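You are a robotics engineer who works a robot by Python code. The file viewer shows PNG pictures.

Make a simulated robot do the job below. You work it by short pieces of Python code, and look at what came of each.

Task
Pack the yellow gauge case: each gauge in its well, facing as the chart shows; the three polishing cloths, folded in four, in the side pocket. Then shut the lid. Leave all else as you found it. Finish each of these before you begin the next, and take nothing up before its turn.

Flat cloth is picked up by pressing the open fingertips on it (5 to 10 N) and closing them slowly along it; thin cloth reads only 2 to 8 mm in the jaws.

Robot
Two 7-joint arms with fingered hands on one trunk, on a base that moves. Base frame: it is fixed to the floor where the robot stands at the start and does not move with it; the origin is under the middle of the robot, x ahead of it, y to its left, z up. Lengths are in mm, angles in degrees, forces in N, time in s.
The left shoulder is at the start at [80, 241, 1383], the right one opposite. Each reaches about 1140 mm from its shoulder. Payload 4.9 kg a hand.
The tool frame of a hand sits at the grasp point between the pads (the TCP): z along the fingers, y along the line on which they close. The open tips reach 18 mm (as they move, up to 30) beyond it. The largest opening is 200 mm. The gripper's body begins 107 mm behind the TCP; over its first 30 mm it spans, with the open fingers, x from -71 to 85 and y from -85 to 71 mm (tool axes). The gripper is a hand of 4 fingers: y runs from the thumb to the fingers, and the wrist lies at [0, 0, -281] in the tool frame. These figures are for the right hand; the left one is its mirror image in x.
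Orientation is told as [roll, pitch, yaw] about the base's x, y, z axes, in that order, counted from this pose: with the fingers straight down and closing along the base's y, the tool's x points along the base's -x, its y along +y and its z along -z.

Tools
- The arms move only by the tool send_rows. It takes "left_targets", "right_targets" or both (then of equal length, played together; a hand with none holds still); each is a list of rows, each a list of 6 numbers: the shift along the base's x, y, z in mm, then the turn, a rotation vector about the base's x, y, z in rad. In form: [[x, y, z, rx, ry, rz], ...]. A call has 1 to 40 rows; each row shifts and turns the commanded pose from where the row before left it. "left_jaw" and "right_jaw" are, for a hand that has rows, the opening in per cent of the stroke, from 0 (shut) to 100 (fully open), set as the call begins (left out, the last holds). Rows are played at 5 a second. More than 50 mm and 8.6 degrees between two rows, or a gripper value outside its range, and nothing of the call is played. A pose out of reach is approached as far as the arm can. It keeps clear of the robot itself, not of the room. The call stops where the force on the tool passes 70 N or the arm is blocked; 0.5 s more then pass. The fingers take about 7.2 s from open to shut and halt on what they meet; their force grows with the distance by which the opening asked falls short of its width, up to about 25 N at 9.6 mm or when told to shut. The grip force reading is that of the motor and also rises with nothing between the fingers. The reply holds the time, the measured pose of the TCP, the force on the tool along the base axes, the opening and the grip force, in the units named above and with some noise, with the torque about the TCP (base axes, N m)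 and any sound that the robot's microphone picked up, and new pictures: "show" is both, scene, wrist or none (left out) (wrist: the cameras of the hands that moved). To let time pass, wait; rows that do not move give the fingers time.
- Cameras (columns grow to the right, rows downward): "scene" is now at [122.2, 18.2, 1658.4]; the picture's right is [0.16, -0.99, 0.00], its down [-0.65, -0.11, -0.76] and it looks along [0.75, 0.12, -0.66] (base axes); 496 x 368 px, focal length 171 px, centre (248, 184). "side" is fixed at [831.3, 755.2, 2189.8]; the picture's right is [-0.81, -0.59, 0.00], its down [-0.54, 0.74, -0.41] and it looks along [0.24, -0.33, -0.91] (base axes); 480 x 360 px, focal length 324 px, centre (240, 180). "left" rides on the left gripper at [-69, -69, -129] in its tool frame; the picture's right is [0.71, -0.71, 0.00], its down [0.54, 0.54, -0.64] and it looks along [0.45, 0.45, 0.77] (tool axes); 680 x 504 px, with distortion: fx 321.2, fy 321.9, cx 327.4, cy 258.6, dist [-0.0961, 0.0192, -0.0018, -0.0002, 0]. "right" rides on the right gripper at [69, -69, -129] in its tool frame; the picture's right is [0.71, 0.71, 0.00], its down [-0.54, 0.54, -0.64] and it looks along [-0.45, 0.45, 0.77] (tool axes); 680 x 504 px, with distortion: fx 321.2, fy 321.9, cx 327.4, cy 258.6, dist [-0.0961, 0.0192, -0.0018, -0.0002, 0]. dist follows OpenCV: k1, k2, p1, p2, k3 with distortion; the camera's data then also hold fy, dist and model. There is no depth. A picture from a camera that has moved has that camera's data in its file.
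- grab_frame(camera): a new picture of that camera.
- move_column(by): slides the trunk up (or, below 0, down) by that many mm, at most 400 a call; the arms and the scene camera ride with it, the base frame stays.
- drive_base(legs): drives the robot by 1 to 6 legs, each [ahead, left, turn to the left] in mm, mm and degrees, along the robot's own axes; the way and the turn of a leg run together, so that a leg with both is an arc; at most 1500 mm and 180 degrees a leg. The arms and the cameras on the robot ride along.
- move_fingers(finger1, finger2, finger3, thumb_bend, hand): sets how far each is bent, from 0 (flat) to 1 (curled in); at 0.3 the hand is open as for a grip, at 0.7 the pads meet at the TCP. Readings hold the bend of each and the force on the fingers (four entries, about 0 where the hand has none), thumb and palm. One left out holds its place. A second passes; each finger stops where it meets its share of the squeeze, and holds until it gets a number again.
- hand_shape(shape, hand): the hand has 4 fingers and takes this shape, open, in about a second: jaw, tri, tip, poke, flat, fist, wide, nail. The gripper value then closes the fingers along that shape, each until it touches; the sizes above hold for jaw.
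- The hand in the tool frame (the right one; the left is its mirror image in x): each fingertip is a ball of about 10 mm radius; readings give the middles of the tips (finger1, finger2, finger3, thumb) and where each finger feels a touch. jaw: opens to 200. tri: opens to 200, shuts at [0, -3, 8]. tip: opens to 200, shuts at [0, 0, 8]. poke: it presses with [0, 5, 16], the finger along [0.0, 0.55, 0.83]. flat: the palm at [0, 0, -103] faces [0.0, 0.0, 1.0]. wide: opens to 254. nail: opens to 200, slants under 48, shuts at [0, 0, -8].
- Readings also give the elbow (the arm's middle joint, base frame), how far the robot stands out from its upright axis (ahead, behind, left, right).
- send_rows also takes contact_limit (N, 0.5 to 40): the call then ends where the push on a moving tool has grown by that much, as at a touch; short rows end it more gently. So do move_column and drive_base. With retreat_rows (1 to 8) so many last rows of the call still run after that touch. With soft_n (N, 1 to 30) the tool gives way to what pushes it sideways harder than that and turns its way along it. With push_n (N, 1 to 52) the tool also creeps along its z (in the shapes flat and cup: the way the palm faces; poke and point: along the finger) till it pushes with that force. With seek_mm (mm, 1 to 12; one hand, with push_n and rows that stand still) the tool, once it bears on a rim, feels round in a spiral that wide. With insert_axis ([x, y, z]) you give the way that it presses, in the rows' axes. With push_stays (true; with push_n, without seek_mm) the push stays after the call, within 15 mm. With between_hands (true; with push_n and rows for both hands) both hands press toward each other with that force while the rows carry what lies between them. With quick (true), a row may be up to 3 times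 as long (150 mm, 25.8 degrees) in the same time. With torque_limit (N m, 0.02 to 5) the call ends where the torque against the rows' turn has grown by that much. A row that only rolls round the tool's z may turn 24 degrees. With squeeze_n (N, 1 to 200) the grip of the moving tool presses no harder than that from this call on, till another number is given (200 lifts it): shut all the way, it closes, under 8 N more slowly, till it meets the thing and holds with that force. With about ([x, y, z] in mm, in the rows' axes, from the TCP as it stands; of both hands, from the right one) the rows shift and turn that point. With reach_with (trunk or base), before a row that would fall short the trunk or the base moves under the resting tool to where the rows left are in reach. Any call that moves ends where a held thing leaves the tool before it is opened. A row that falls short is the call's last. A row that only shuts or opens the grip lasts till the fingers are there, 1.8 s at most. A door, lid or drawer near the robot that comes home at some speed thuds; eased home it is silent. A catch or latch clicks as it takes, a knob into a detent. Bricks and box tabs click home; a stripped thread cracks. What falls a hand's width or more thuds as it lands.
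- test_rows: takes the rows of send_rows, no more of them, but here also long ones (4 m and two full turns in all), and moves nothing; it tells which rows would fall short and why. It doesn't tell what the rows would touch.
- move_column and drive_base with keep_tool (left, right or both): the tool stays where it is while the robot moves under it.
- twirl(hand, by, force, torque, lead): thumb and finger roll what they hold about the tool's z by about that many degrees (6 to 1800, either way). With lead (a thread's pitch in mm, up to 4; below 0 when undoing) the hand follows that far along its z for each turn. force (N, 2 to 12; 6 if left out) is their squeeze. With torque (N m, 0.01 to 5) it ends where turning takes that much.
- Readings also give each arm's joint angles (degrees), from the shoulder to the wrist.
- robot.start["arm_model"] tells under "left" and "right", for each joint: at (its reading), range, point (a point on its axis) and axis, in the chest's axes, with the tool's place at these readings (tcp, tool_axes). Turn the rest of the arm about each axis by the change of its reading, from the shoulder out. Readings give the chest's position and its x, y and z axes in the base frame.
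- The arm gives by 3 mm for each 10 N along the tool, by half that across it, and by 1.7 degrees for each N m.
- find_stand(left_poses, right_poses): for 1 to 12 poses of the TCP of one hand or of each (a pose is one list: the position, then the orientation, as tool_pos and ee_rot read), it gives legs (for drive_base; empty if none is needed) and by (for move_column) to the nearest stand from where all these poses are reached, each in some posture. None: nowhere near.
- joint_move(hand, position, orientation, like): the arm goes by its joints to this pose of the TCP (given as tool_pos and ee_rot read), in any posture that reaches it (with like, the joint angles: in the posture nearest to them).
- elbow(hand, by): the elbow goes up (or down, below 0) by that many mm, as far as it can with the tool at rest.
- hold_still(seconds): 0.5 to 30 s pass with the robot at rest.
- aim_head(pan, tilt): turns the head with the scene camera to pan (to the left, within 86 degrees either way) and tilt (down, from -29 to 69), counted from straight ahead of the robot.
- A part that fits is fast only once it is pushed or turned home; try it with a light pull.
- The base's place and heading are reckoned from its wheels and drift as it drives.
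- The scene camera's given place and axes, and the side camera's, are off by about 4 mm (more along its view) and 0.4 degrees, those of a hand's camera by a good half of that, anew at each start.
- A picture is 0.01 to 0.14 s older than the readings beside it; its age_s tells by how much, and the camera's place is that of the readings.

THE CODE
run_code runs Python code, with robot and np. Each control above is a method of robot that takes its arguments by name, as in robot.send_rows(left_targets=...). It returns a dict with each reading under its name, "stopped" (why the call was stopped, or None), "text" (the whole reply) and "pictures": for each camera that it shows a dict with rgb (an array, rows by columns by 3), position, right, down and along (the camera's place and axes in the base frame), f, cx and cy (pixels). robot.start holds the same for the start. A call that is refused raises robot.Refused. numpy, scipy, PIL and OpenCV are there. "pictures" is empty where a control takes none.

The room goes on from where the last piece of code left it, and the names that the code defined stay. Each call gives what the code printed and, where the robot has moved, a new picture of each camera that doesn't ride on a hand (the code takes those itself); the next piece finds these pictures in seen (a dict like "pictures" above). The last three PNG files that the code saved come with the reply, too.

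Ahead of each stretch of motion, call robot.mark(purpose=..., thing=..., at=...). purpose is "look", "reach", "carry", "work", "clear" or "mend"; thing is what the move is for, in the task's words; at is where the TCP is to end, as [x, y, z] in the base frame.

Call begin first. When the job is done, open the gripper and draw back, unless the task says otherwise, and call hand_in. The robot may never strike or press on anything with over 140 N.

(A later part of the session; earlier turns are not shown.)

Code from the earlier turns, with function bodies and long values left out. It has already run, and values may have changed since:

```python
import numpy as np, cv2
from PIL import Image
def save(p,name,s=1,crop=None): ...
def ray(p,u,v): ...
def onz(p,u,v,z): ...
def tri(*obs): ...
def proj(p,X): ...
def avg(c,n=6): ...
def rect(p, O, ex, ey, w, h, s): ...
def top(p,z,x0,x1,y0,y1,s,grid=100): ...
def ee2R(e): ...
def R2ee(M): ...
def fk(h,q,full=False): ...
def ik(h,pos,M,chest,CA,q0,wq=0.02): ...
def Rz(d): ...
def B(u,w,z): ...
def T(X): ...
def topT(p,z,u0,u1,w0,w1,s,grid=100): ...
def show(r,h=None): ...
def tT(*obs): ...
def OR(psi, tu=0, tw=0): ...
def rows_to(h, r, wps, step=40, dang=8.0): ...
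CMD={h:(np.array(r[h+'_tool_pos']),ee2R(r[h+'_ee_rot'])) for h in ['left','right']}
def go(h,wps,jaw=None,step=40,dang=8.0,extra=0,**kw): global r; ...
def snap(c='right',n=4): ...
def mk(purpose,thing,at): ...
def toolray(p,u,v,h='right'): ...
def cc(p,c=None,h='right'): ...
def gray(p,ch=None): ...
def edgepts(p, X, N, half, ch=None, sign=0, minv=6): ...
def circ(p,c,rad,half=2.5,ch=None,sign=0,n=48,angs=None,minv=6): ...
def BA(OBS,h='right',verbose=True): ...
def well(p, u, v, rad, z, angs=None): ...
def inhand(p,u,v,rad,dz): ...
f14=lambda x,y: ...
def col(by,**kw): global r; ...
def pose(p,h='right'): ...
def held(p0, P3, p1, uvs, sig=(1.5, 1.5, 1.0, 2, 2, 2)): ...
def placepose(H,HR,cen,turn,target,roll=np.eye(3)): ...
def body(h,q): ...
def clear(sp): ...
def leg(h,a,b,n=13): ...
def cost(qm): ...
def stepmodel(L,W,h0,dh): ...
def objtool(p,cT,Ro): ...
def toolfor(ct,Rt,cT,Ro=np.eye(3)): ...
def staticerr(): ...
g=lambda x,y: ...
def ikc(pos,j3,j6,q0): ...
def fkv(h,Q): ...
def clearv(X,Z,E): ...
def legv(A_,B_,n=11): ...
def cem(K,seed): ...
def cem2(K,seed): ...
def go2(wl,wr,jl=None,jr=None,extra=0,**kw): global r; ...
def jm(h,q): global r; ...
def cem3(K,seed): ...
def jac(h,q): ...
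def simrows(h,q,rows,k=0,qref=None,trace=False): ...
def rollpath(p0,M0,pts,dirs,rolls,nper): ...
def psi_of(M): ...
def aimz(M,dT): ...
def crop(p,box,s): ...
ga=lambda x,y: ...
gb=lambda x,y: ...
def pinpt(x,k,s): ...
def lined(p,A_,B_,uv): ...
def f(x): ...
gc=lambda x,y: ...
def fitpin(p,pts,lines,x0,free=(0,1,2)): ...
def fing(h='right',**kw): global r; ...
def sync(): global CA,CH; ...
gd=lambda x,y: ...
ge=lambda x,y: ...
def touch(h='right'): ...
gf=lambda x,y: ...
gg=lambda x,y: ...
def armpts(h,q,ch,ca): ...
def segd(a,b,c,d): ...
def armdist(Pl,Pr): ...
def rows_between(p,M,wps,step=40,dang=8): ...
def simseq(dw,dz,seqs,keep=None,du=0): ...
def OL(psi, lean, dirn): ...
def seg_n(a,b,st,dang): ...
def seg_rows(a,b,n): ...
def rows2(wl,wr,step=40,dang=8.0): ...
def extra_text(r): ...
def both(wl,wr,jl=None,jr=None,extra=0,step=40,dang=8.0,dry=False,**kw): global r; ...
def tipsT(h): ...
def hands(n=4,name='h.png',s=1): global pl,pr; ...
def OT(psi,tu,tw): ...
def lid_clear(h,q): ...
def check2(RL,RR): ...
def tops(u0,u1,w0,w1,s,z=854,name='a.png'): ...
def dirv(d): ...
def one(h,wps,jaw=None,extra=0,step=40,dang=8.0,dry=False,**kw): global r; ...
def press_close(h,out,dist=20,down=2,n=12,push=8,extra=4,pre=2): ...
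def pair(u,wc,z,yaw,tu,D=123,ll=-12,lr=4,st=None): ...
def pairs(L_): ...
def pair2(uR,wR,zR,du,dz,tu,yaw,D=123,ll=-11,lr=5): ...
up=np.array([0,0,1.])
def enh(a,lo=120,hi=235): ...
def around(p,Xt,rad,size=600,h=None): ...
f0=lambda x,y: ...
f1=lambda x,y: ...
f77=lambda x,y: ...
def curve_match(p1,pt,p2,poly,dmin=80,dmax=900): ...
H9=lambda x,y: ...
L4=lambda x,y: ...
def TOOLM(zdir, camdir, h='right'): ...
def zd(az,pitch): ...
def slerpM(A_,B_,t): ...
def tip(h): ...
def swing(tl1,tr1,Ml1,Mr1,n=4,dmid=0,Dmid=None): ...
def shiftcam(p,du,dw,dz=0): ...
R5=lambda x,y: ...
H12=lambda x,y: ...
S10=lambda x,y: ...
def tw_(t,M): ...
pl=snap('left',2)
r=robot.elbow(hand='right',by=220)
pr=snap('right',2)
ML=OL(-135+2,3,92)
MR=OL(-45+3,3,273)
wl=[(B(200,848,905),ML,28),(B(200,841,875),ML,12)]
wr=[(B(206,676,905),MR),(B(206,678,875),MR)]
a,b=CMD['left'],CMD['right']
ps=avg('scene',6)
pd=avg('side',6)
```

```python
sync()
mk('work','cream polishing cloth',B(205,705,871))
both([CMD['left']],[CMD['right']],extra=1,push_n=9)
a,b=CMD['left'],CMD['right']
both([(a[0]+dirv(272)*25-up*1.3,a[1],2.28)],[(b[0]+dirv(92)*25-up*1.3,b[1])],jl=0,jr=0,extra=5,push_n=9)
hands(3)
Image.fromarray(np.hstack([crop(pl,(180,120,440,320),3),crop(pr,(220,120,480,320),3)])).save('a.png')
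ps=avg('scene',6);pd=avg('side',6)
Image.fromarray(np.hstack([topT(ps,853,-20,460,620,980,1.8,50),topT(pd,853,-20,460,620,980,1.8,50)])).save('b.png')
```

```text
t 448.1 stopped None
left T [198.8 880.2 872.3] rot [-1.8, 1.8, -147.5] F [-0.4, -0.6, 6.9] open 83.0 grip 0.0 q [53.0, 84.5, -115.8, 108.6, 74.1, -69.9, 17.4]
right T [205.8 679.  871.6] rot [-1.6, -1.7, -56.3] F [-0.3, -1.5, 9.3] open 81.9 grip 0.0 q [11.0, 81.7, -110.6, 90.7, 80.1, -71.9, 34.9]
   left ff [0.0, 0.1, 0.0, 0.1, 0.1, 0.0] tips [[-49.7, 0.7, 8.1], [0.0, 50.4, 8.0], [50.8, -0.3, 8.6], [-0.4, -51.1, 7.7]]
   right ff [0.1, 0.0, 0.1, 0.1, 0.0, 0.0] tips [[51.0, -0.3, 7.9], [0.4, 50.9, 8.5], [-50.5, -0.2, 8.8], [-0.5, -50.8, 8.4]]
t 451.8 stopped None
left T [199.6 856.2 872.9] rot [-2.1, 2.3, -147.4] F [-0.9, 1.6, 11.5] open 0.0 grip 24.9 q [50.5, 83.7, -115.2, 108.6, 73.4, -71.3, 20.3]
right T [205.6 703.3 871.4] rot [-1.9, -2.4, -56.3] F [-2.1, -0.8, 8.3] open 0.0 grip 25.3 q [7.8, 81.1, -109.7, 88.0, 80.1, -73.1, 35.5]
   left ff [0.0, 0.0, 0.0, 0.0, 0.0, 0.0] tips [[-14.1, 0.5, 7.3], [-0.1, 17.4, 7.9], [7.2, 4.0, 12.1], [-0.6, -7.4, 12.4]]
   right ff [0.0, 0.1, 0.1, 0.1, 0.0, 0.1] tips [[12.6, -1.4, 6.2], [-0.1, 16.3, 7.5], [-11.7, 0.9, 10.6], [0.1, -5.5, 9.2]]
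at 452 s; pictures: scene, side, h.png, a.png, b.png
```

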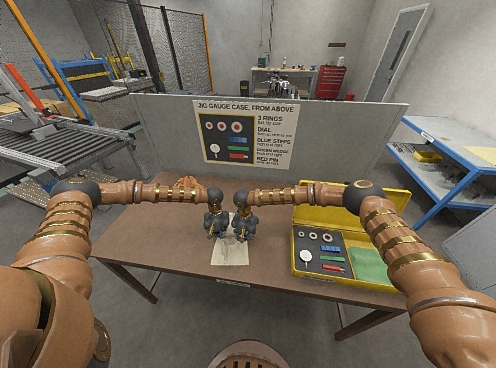

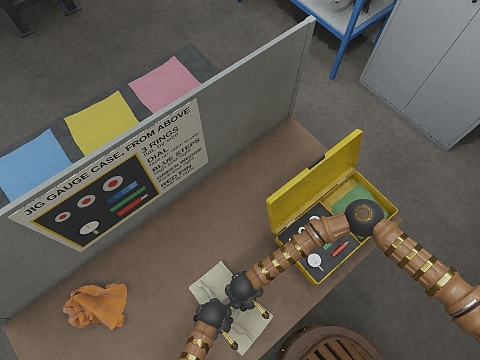

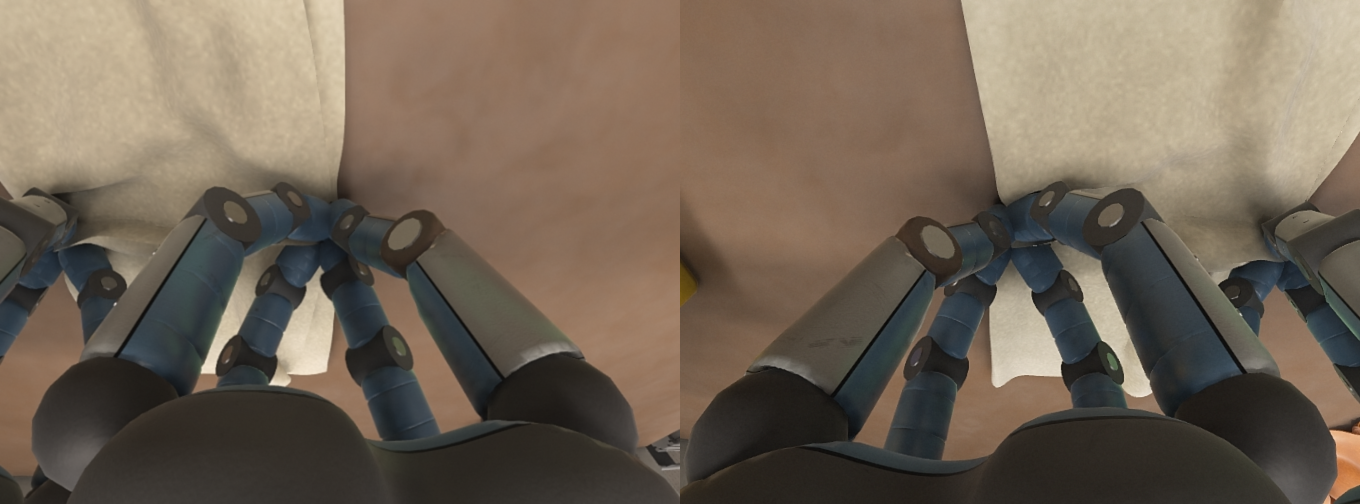

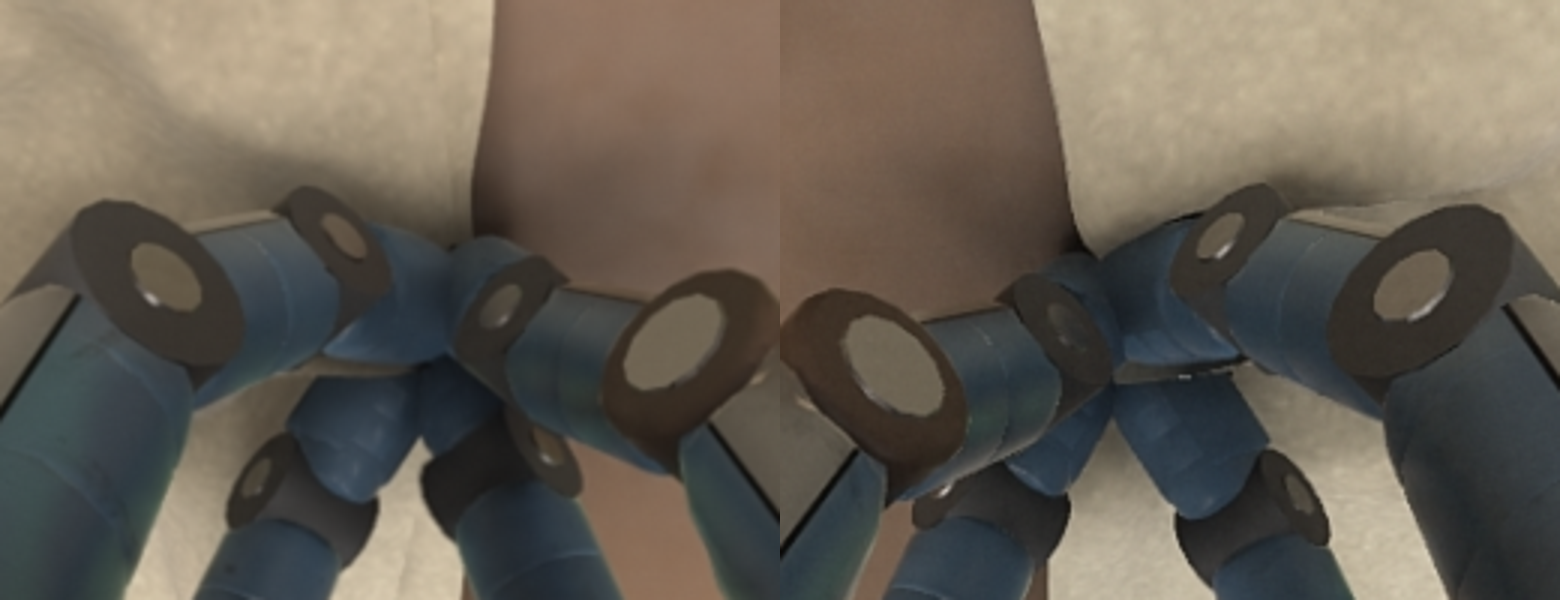

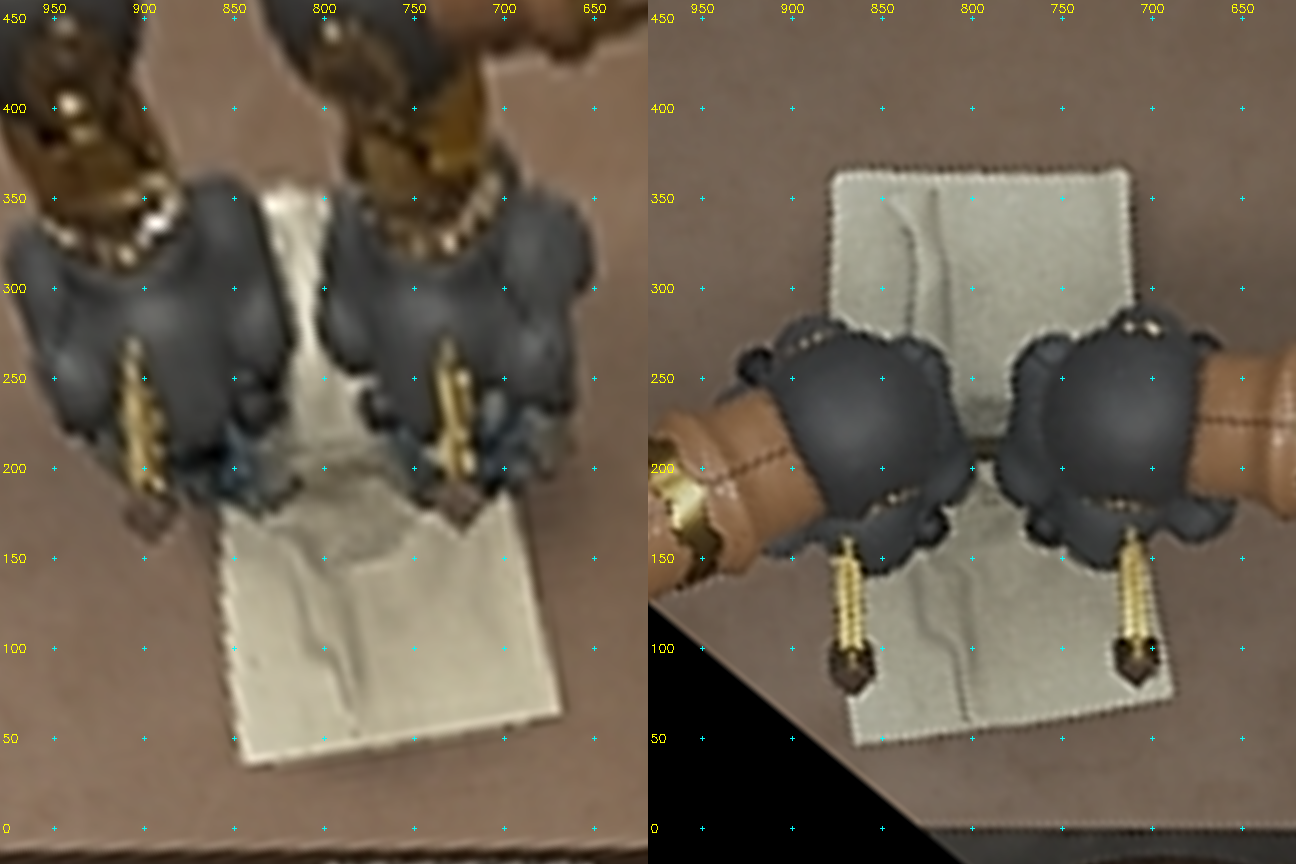

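```python
for h in ['left','right']: CMD[h]=(CMD[h][0]-up*2.7,CMD[h][1])
ML=OR(-135,0,-3);MR=OR(-45,0,3)
mk('work','cream polishing cloth',B(205,705,1060))
both([(B(200,856,884),CMD['left'][1],8),(B(201,854,925),ML,15)],[(B(205,703,884),CMD['right'][1]),(B(205,705,925),MR)])
hands(2)
Image.fromarray(np.hstack([crop(pl,(180,120,440,320),3),crop(pr,(220,120,480,320),3)])).save('a.png')
```

```text
t 453.6 stopped None
left T [200.7 853.5 923.7] rot [2.0, -2.4, -149.4] F [0.5, 1.0, -0.6] open 0.0 grip 25.1 q [55.0, 86.0, -110.2, 111.6, 80.1, -70.3, 13.8]
right T [204.7 704.3 924. ] rot [1.8, 2.5, -59.4] F [-1.3, 0.4, -1.4] open 0.0 grip 24.8 q [12.9, 83.3, -105.5, 94.1, 82.6, -72.1, 37.8]
   left ff [0.0, 0.0, 0.1, 0.0, 0.0, 0.0] tips [[-10.8, -0.4, 5.2], [-0.9, 13.0, 6.8], [5.9, 4.3, 10.3], [0.1, -7.5, 9.8]]
   right ff [0.1, 0.1, 0.0, 0.0, 0.0, 0.0] tips [[12.6, -1.4, 6.2], [0.4, 14.5, 7.2], [-11.3, 3.1, 9.6], [0.1, -5.5, 9.2]]
at 454 s; pictures: scene, side, h.png, a.png
```

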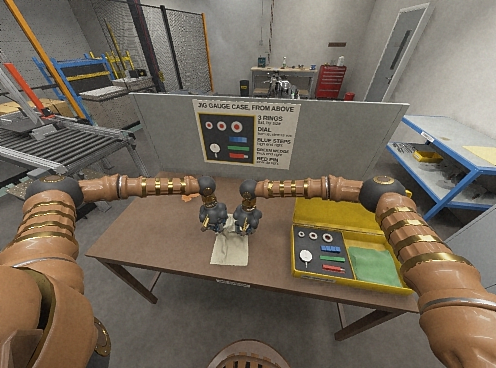

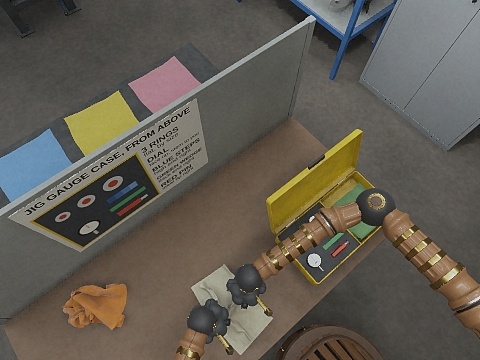

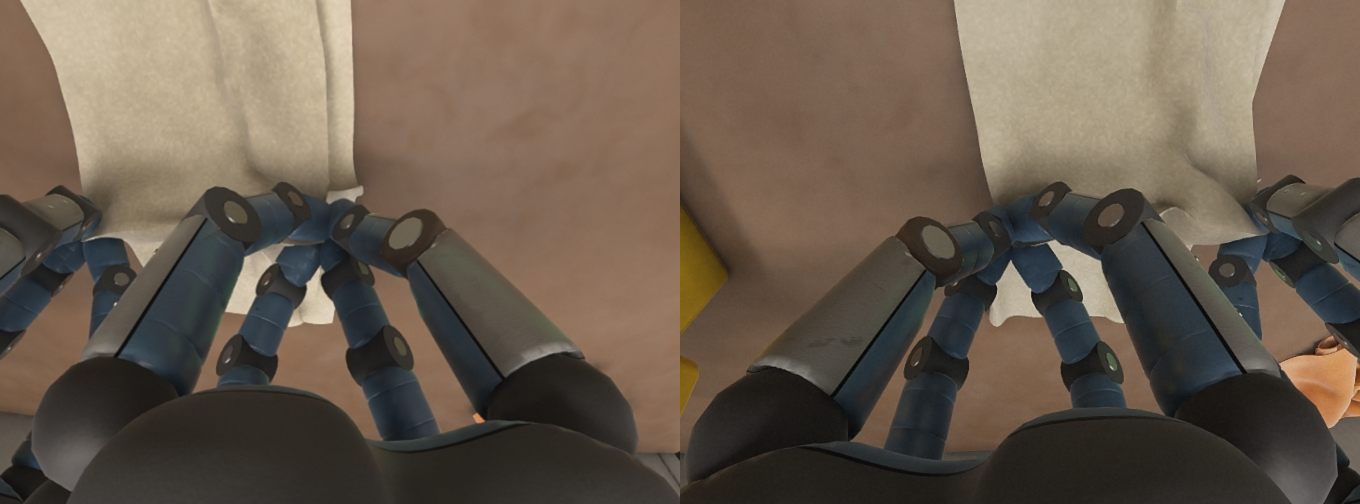

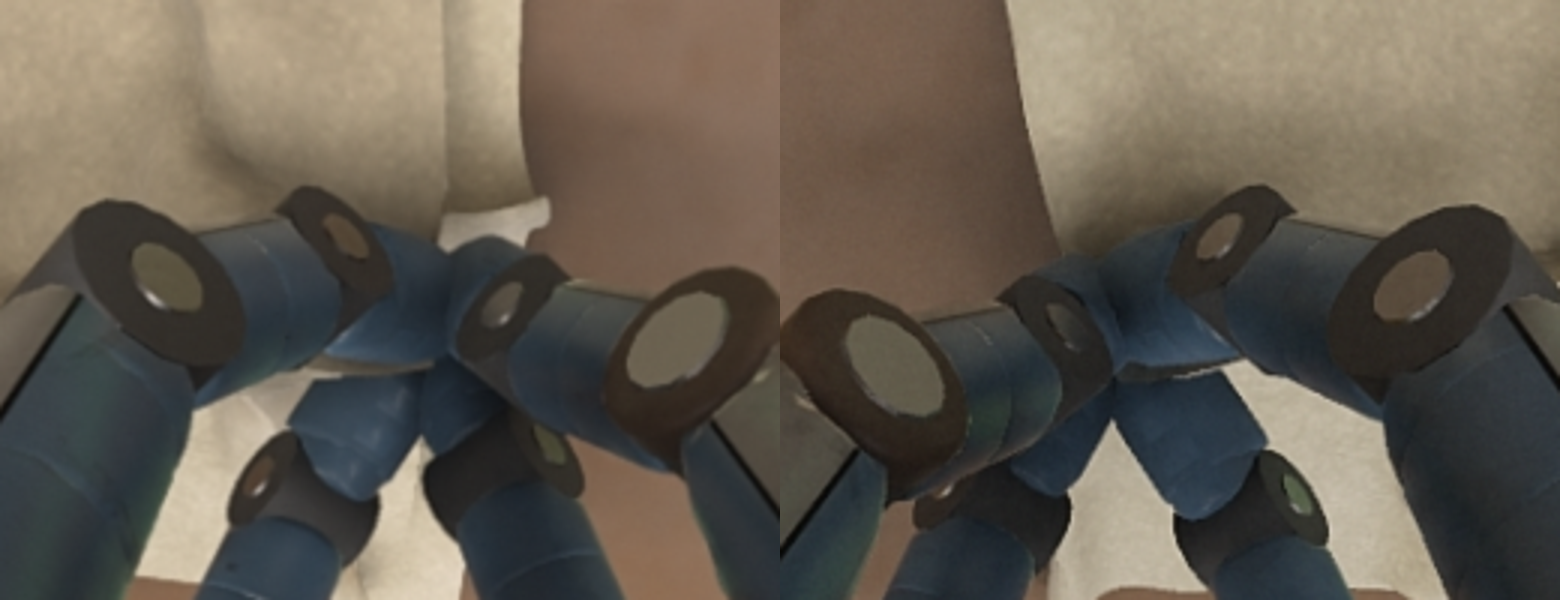

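```python
ps=avg('scene',8);pd=avg('side',8)
Image.fromarray(np.hstack([topT(ps,853,-20,460,620,980,1.8,50),topT(pd,853,-20,460,620,980,1.8,50)])).save('b.png')
pl=snap('left',4);pr=snap('right',4)
Image.fromarray(np.vstack([enh(crop(pl,(0,100,400,340),3),60,225),enh(crop(pr,(270,100,670,340),3),60,225)])).save('a.png')
```

```text
at 454 s; pictures: b.png, a.png
```

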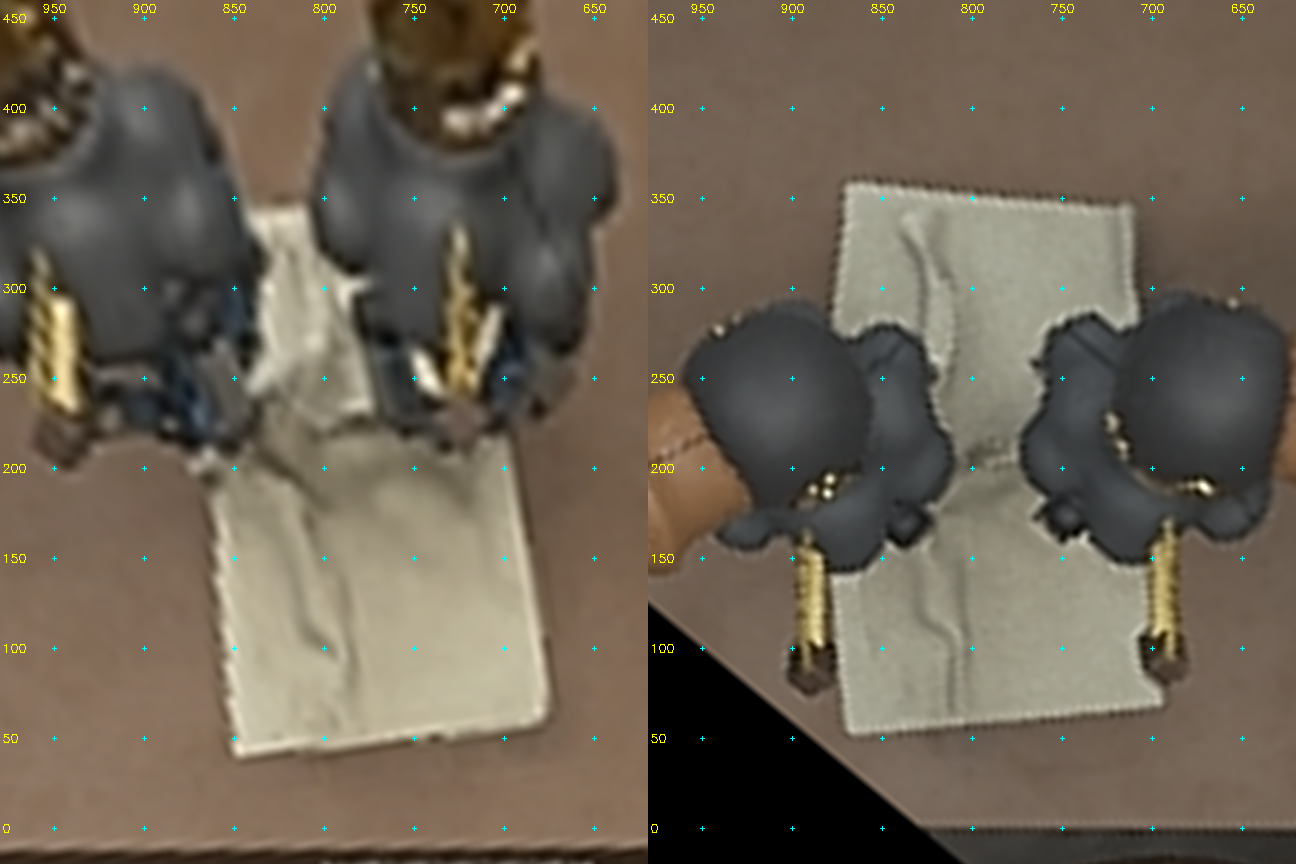

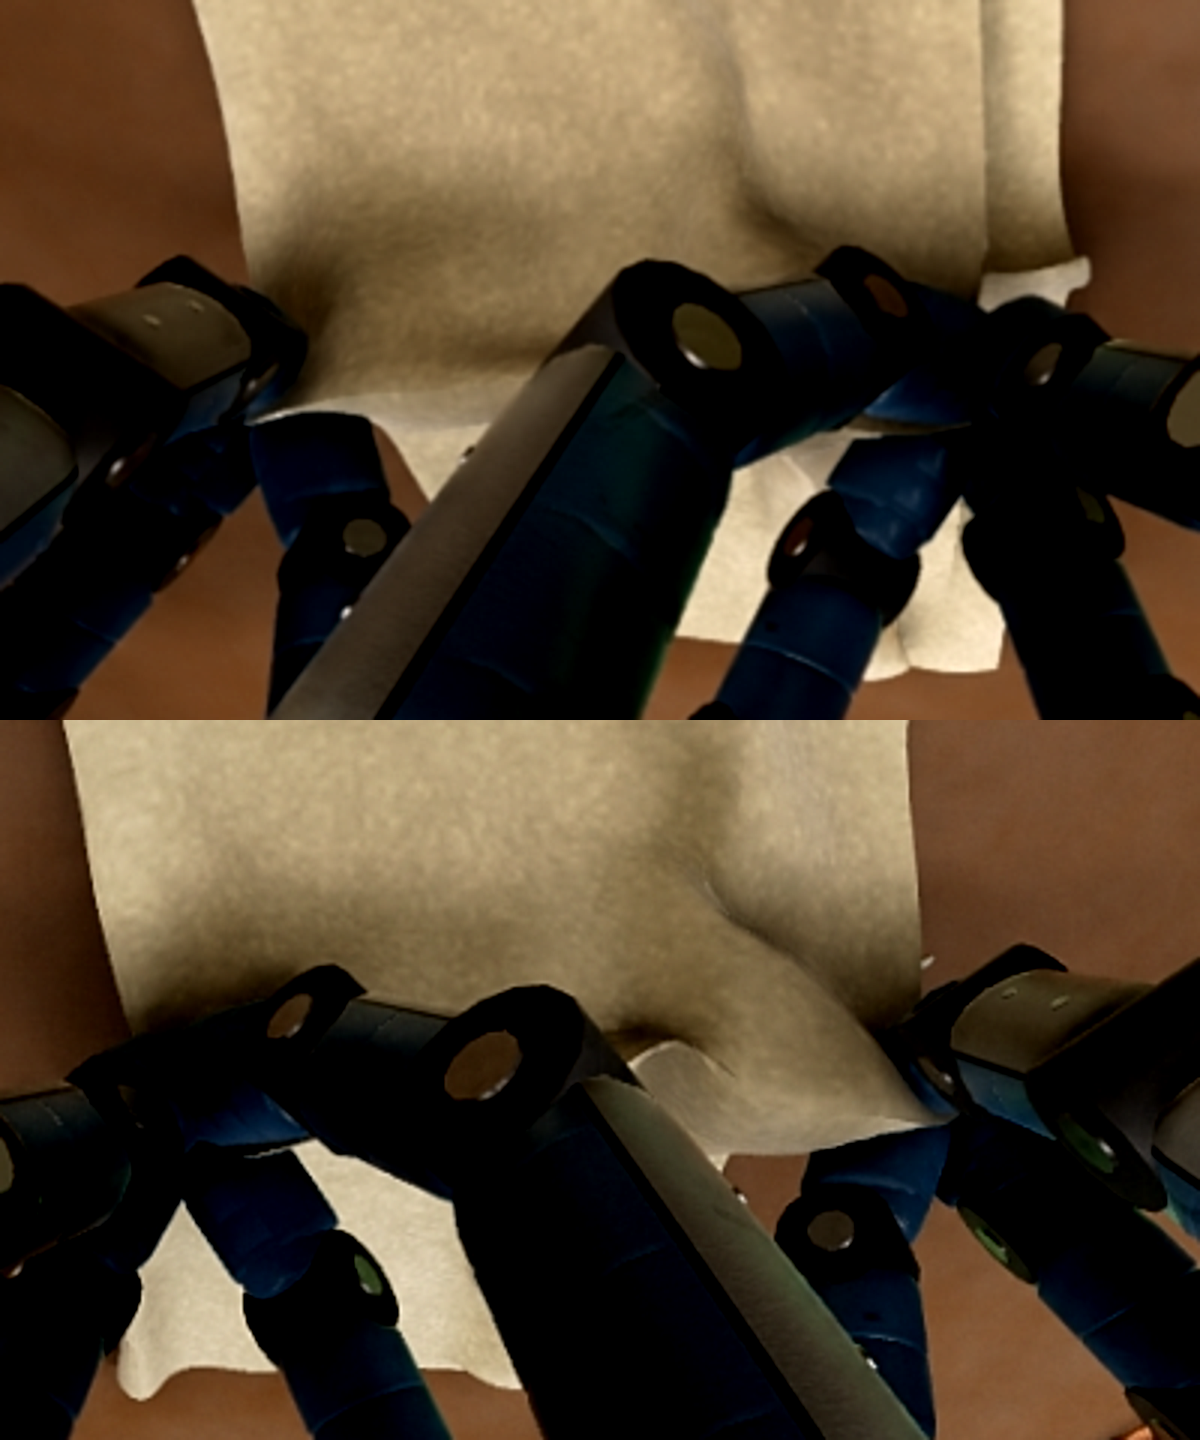

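```python
hands(4,'h.png')
tops(0,420,620,940,1.8,name='a.png')
```

```text
at 454 s; pictures: h.png, a.png
```

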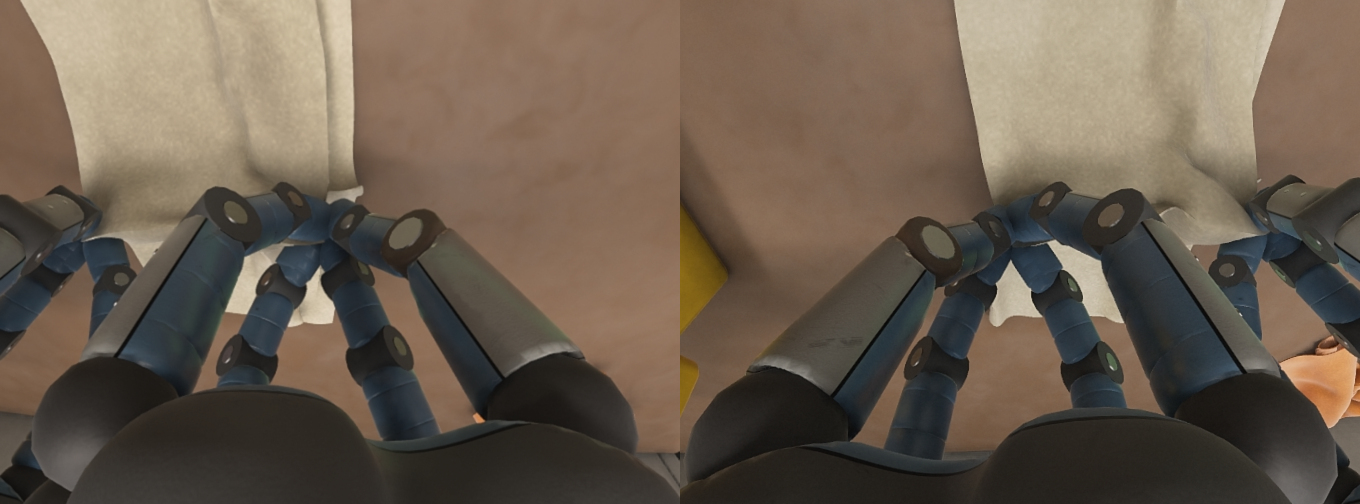

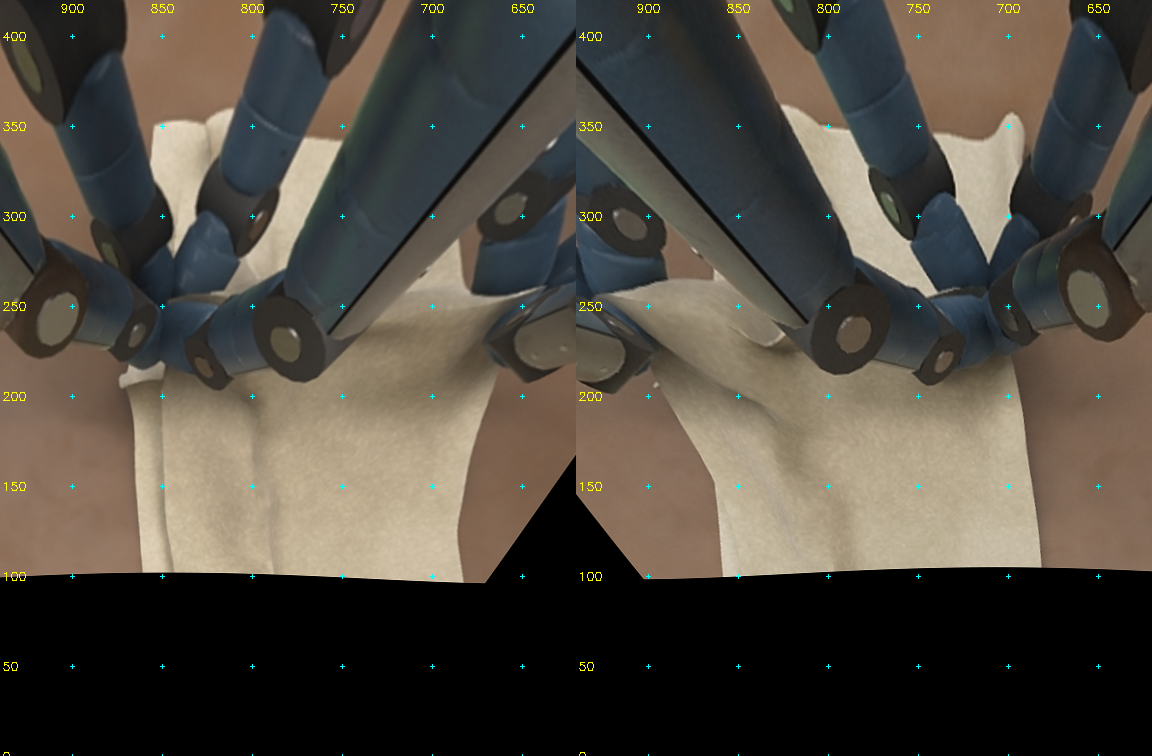

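```python
a=crop(pl,(200,110,420,340),4);b=crop(pr,(440,120,660,350),4)
Image.fromarray(np.hstack([a,b])).save('a.png')
sd=avg('side',6);sc=avg('scene',6)
x,_=around(sd,(200,780,880),260,700);y,_=around(sc,(200,780,880),260,700)
Image.fromarray(np.hstack([x,y])).save('b.png')
print(tipsT('left'),tipsT('right'));print(r['text'])
```

```text
[[192.8 845.9 918.9]
 [209.3 843.4 917.4]
 [207.9 854.1 913.3]
 [195.5 858.4 913.6]] [[194.7 712.6 918.3]
 [214.6 715.2 917.3]
 [214.8 699.  914. ]
 [200.6 701.  914.6]]
t: 453.6
left_tool_pos: [911.7, 781.8, 923.7]
left_ee_rot: [2.0, -2.4, -149.4]
left_ft_force: [0.5, 1.0, -0.6]
left_wrist_torque: [-0.22, 0.08, -0.14]
left_opening: 0.0
left_grip_force: 25.1
left_shape: jaw
left_bend: [0.71, 0.69, 0.68, 0.7]
left_finger forces: [0.0, 0.0, 0.1, 0.0, 0.0, 0.0]
left_fingertips: [[-10.8, -0.4, 5.2], [-0.9, 13.0, 6.8], [5.9, 4.3, 10.3], [0.1, -7.5, 9.8]]
left_joint angles: [55.0, 86.0, -110.2, 111.6, 80.1, -70.3, 13.8]
left_elbow: [762.0, 1161.0, 1337.0]
right_tool_pos: [878.4, 636.3, 924.0]
right_ee_rot: [1.8, 2.5, -59.4]
right_ft_force: [-1.3, 0.4, -1.4]
right_wrist_torque: [-0.27, -0.33, 0.23]
right_opening: 0.0
right_grip_force: 24.8
right_shape: jaw
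right_bend: [0.7, 0.68, 0.68, 0.7]
right_finger forces: [0.1, 0.1, 0.0, 0.0, 0.0, 0.0]
right_fingertips: [[12.6, -1.4, 6.2], [0.4, 14.5, 7.2], [-11.3, 3.1, 9.6], [0.1, -5.5, 9.2]]
right_joint angles: [12.9, 83.3, -105.5, 94.1, 82.6, -72.1, 37.8]
right_elbow: [687.0, 266.0, 1319.0]
left joints allow a turn about the tool's z of: [180.0, -180.0]
right joints allow a turn about the tool's z of: [160.0, -210.0]
trunk travel left (down, up): [-401.0, 439.0]
robot x, y, heading: [261.9, 692.9, -14.4]
stands out: [690.0, 300.0, 670.0, 370.0]
chest position: [266.4, 689.3, 1382.3]
chest axes: [[0.9677, -0.252, -0.0048], [0.252, 0.9677, -0.0016], [0.005, 0.0003, 1.0]]
head pan, tilt: [9.4, 40.6]
at 454 s; pictures: a.png, b.png
```

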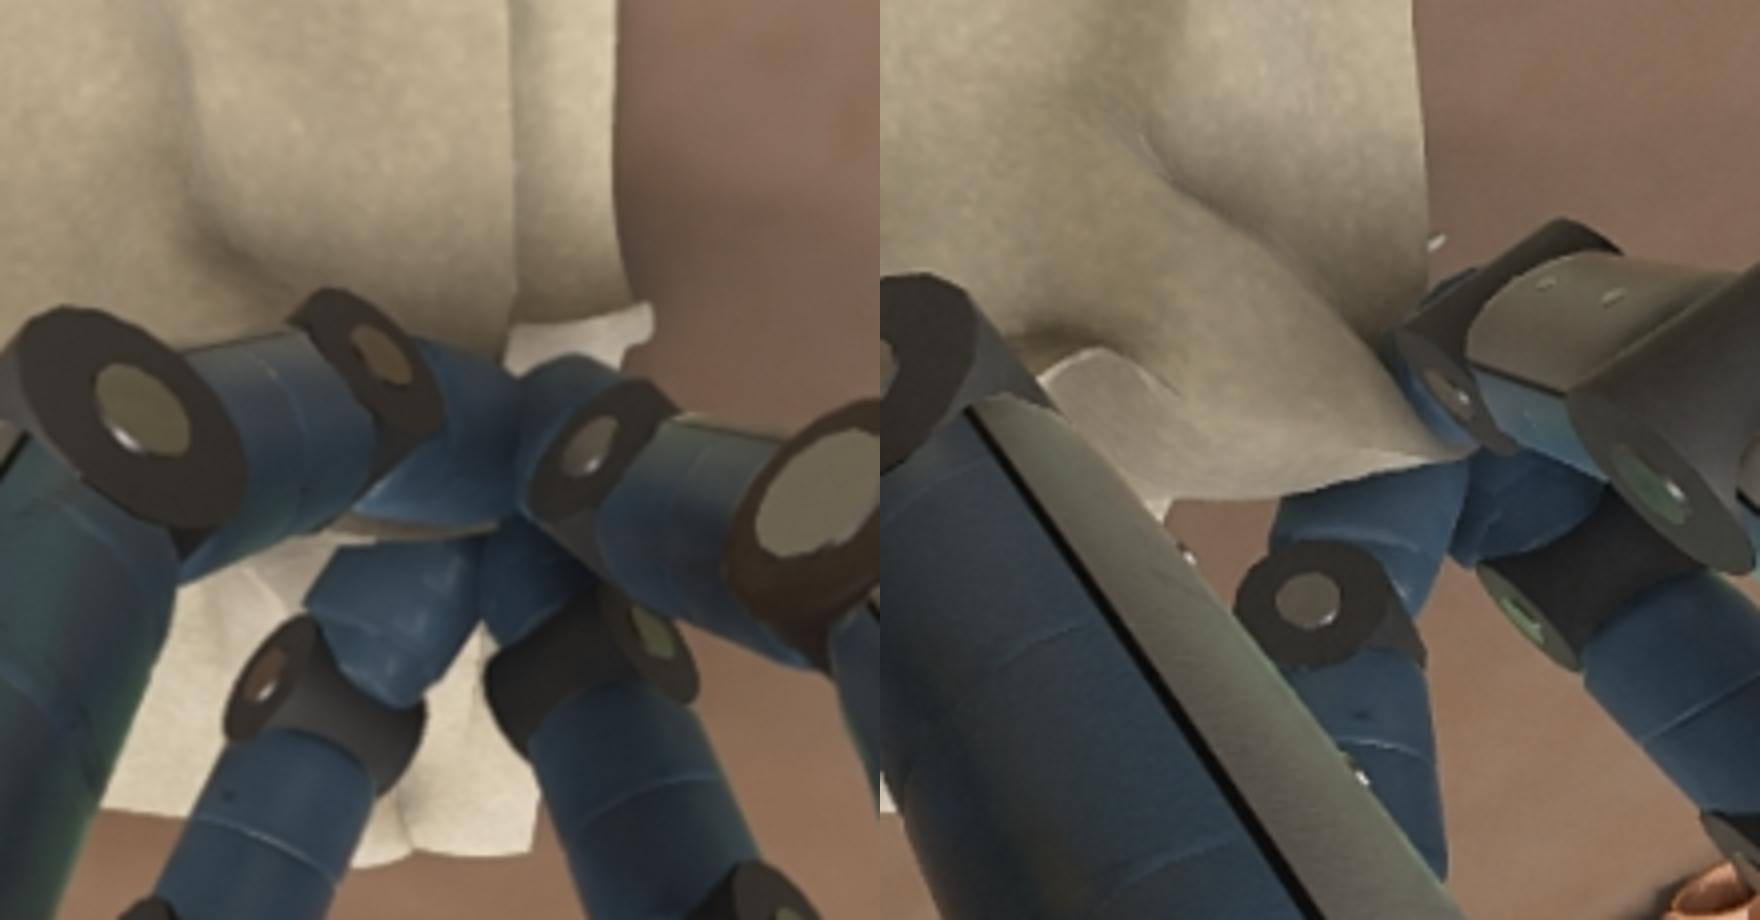

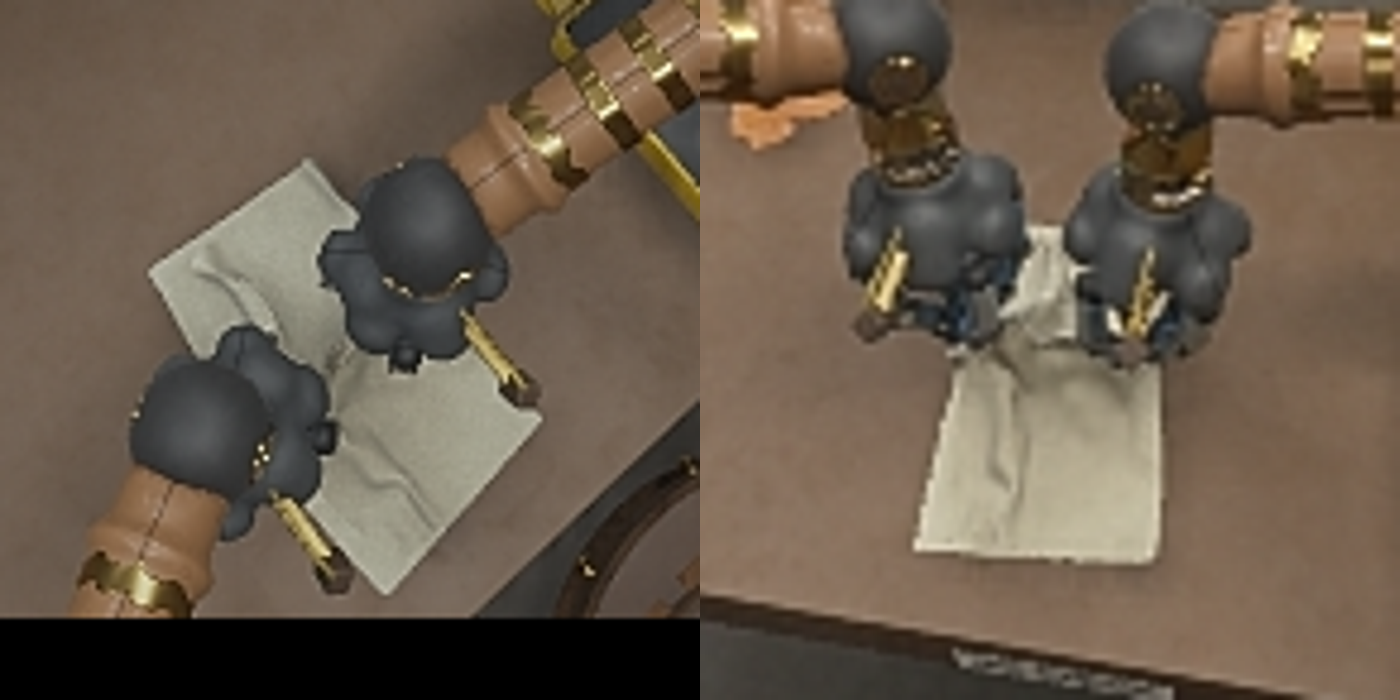

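```python
Lc=cc(pl,h='left');Rc=cc(pr)
print(tT((Lc,362.5,187.5),(Rc,578.7,180)))
print(T(Lc['position']),T(Rc['position']))
a=crop(pl,(310,150,380,220),12);b=crop(pr,(550,150,620,220),12)
Image.fromarray(np.hstack([a,b])).save('a.png')
for uv in [(355,150),(356,180),(362,187),(363,194),(357,197),(328,150),(328,190)]:
    print(uv,[T(onz(Lc,*uv,z)).round() for z in (854,870,885)])
```

```text
(array([194.2, 871.8, 877.4]), [0.2, 0.2])
[ 104.28922951  860.05591482 1052.6       ] [ 108.56233244  697.26828247 1053.02338409]
(355, 150) [array([180., 867., 854.]), array([174., 866., 870.]), array([168., 866., 885.])]
(356, 180) [array([201., 869., 854.]), array([193., 868., 870.]), array([186., 867., 885.])]
(362, 187) [array([206., 873., 854.]), array([197., 872., 870.]), array([190., 871., 885.])]
(363, 194) [array([211., 874., 854.]), array([202., 873., 870.]), array([194., 872., 885.])]
(357, 197) [array([213., 870., 854.]), array([205., 869., 870.]), array([196., 868., 885.])]
(328, 150) [array([180., 850., 854.]), array([174., 851., 870.]), array([169., 851., 885.])]
(328, 190) [array([209., 850., 854.]), array([200., 851., 870.]), array([192., 851., 885.])]
at 454 s; pictures: a.png
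```

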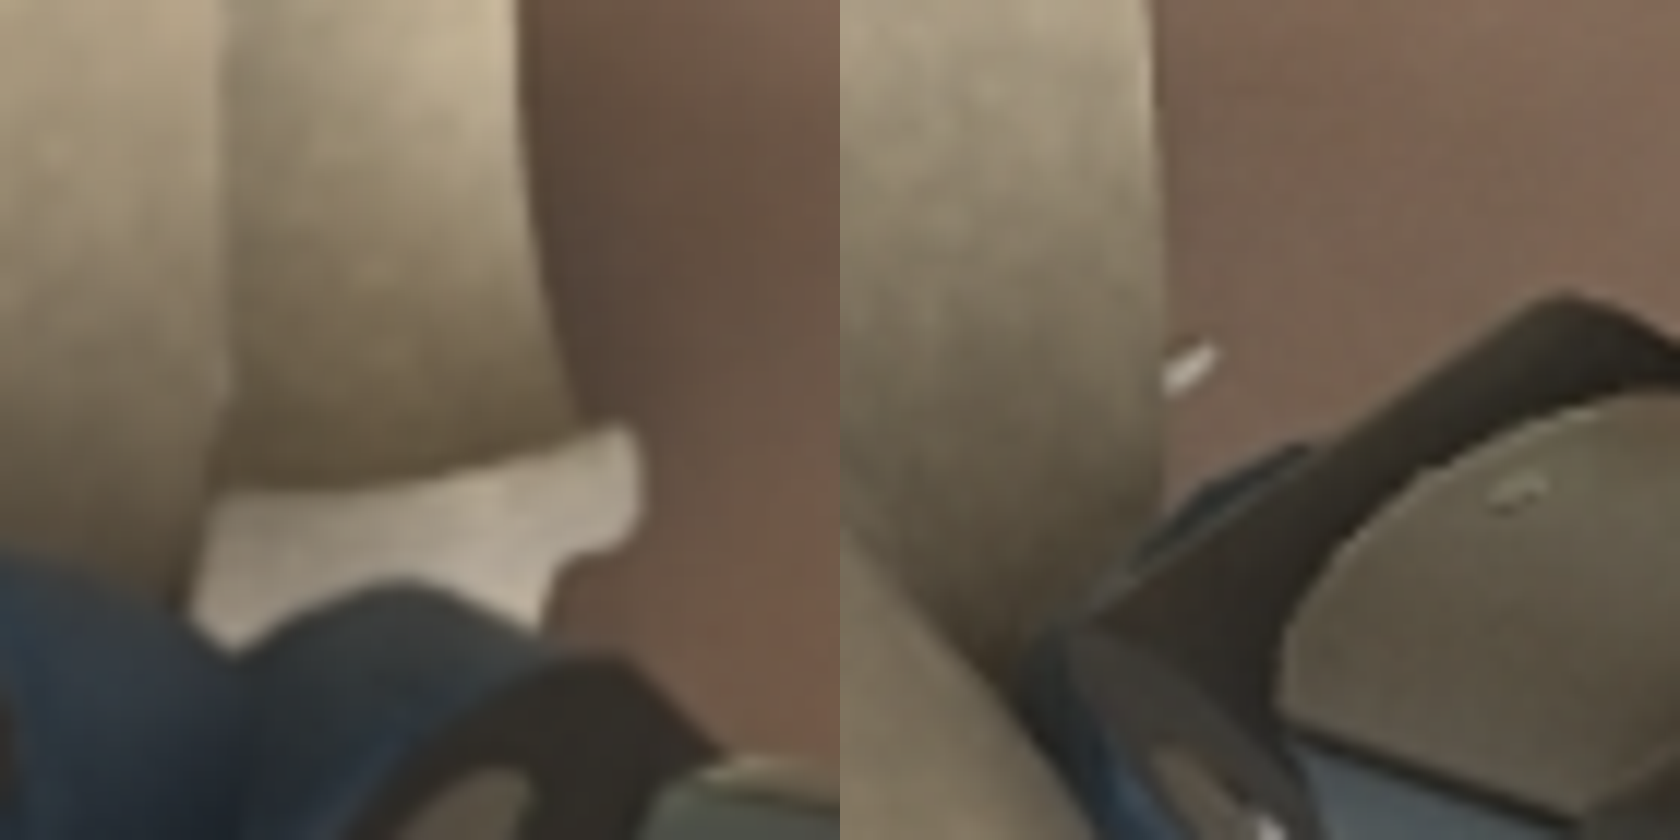

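```python
mk('mend','cream polishing cloth',B(200,895,900))
ML=OR(-135,0,4);MR=OR(-45,0,16)
wl=[(B(200,856,898),OR(-135,0,0),8)];wr=[tw_((205,703,900),MR)+(8,)]
both(wl,wr,dry=True)
both(wl,wr)
one('left',[(B(200,858,900),OR(-135,0,0),1),(B(200,893,903),ML,1.6)],jaw=88,extra=2)
hands(4,'h.png');tops(0,420,620,980,1.7)
print(tipsT('left'))
```

```text
rows 4 min d 166 end L [  53.   85. -113.  110.   77.  -71.   16.] R [  22.   78. -105.   99.   79.  -62.   34.] J4 range 110.0 111.0 95.0 99.0
lid L [319, 319, 318, 317]
lid R [167, 162, 153, 145]
['every row is in reach']
t 454.9 stopped None
left T [200.  855.  896.4] rot [0.0, -0.5, -149.4] F [0.4, 0.6, 1.0] open 0.0 grip 25.1 q [53.2, 84.5, -112.6, 110.2, 76.6, -70.7, 15.5]
right T [204.2 699.8 907.9] rot [11.1, 11.6, -58.1] F [1.8, -1.0, 0.0] open 0.0 grip 24.8 q [21.9, 77.8, -104.5, 98.6, 79.0, -62.2, 33.3]
   left ff [0.0, 0.0, 0.0, 0.1, 0.0, 0.1] tips [[-10.8, -0.4, 5.2], [-0.9, 13.0, 6.8], [5.9, 4.3, 10.3], [0.1, -7.5, 9.8]]
   right ff [0.0, 0.1, 0.0, 0.0, 0.0, 0.1] tips [[12.1, -1.4, 6.3], [-0.3, 16.4, 7.5], [-11.3, 3.1, 9.6], [0.1, -5.5, 9.2]]
t 461.7 stopped None
left T [200.5 891.2 899.6] rot [-2.7, 2.6, -149.4] F [0.2, 0.5, 0.6] open 175.4 grip 0.0 q [54.1, 86.6, -114.0, 110.4, 75.6, -72.2, 15.3]
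   ff [0.0, 0.0, 0.0, 0.0, 0.0, 0.0] tips [[-96.8, 0.3, 9.2], [0.3, 97.8, 8.5], [97.3, -0.1, 7.6], [0.1, -98.1, 8.7]] []
[[132.3 823.2 886. ]
 [269.9 823.  886.5]
 [269.1 960.5 896.4]
 [131.1 960.9 895.5]]
at 462 s; pictures: scene, side, h.png, a.png
```

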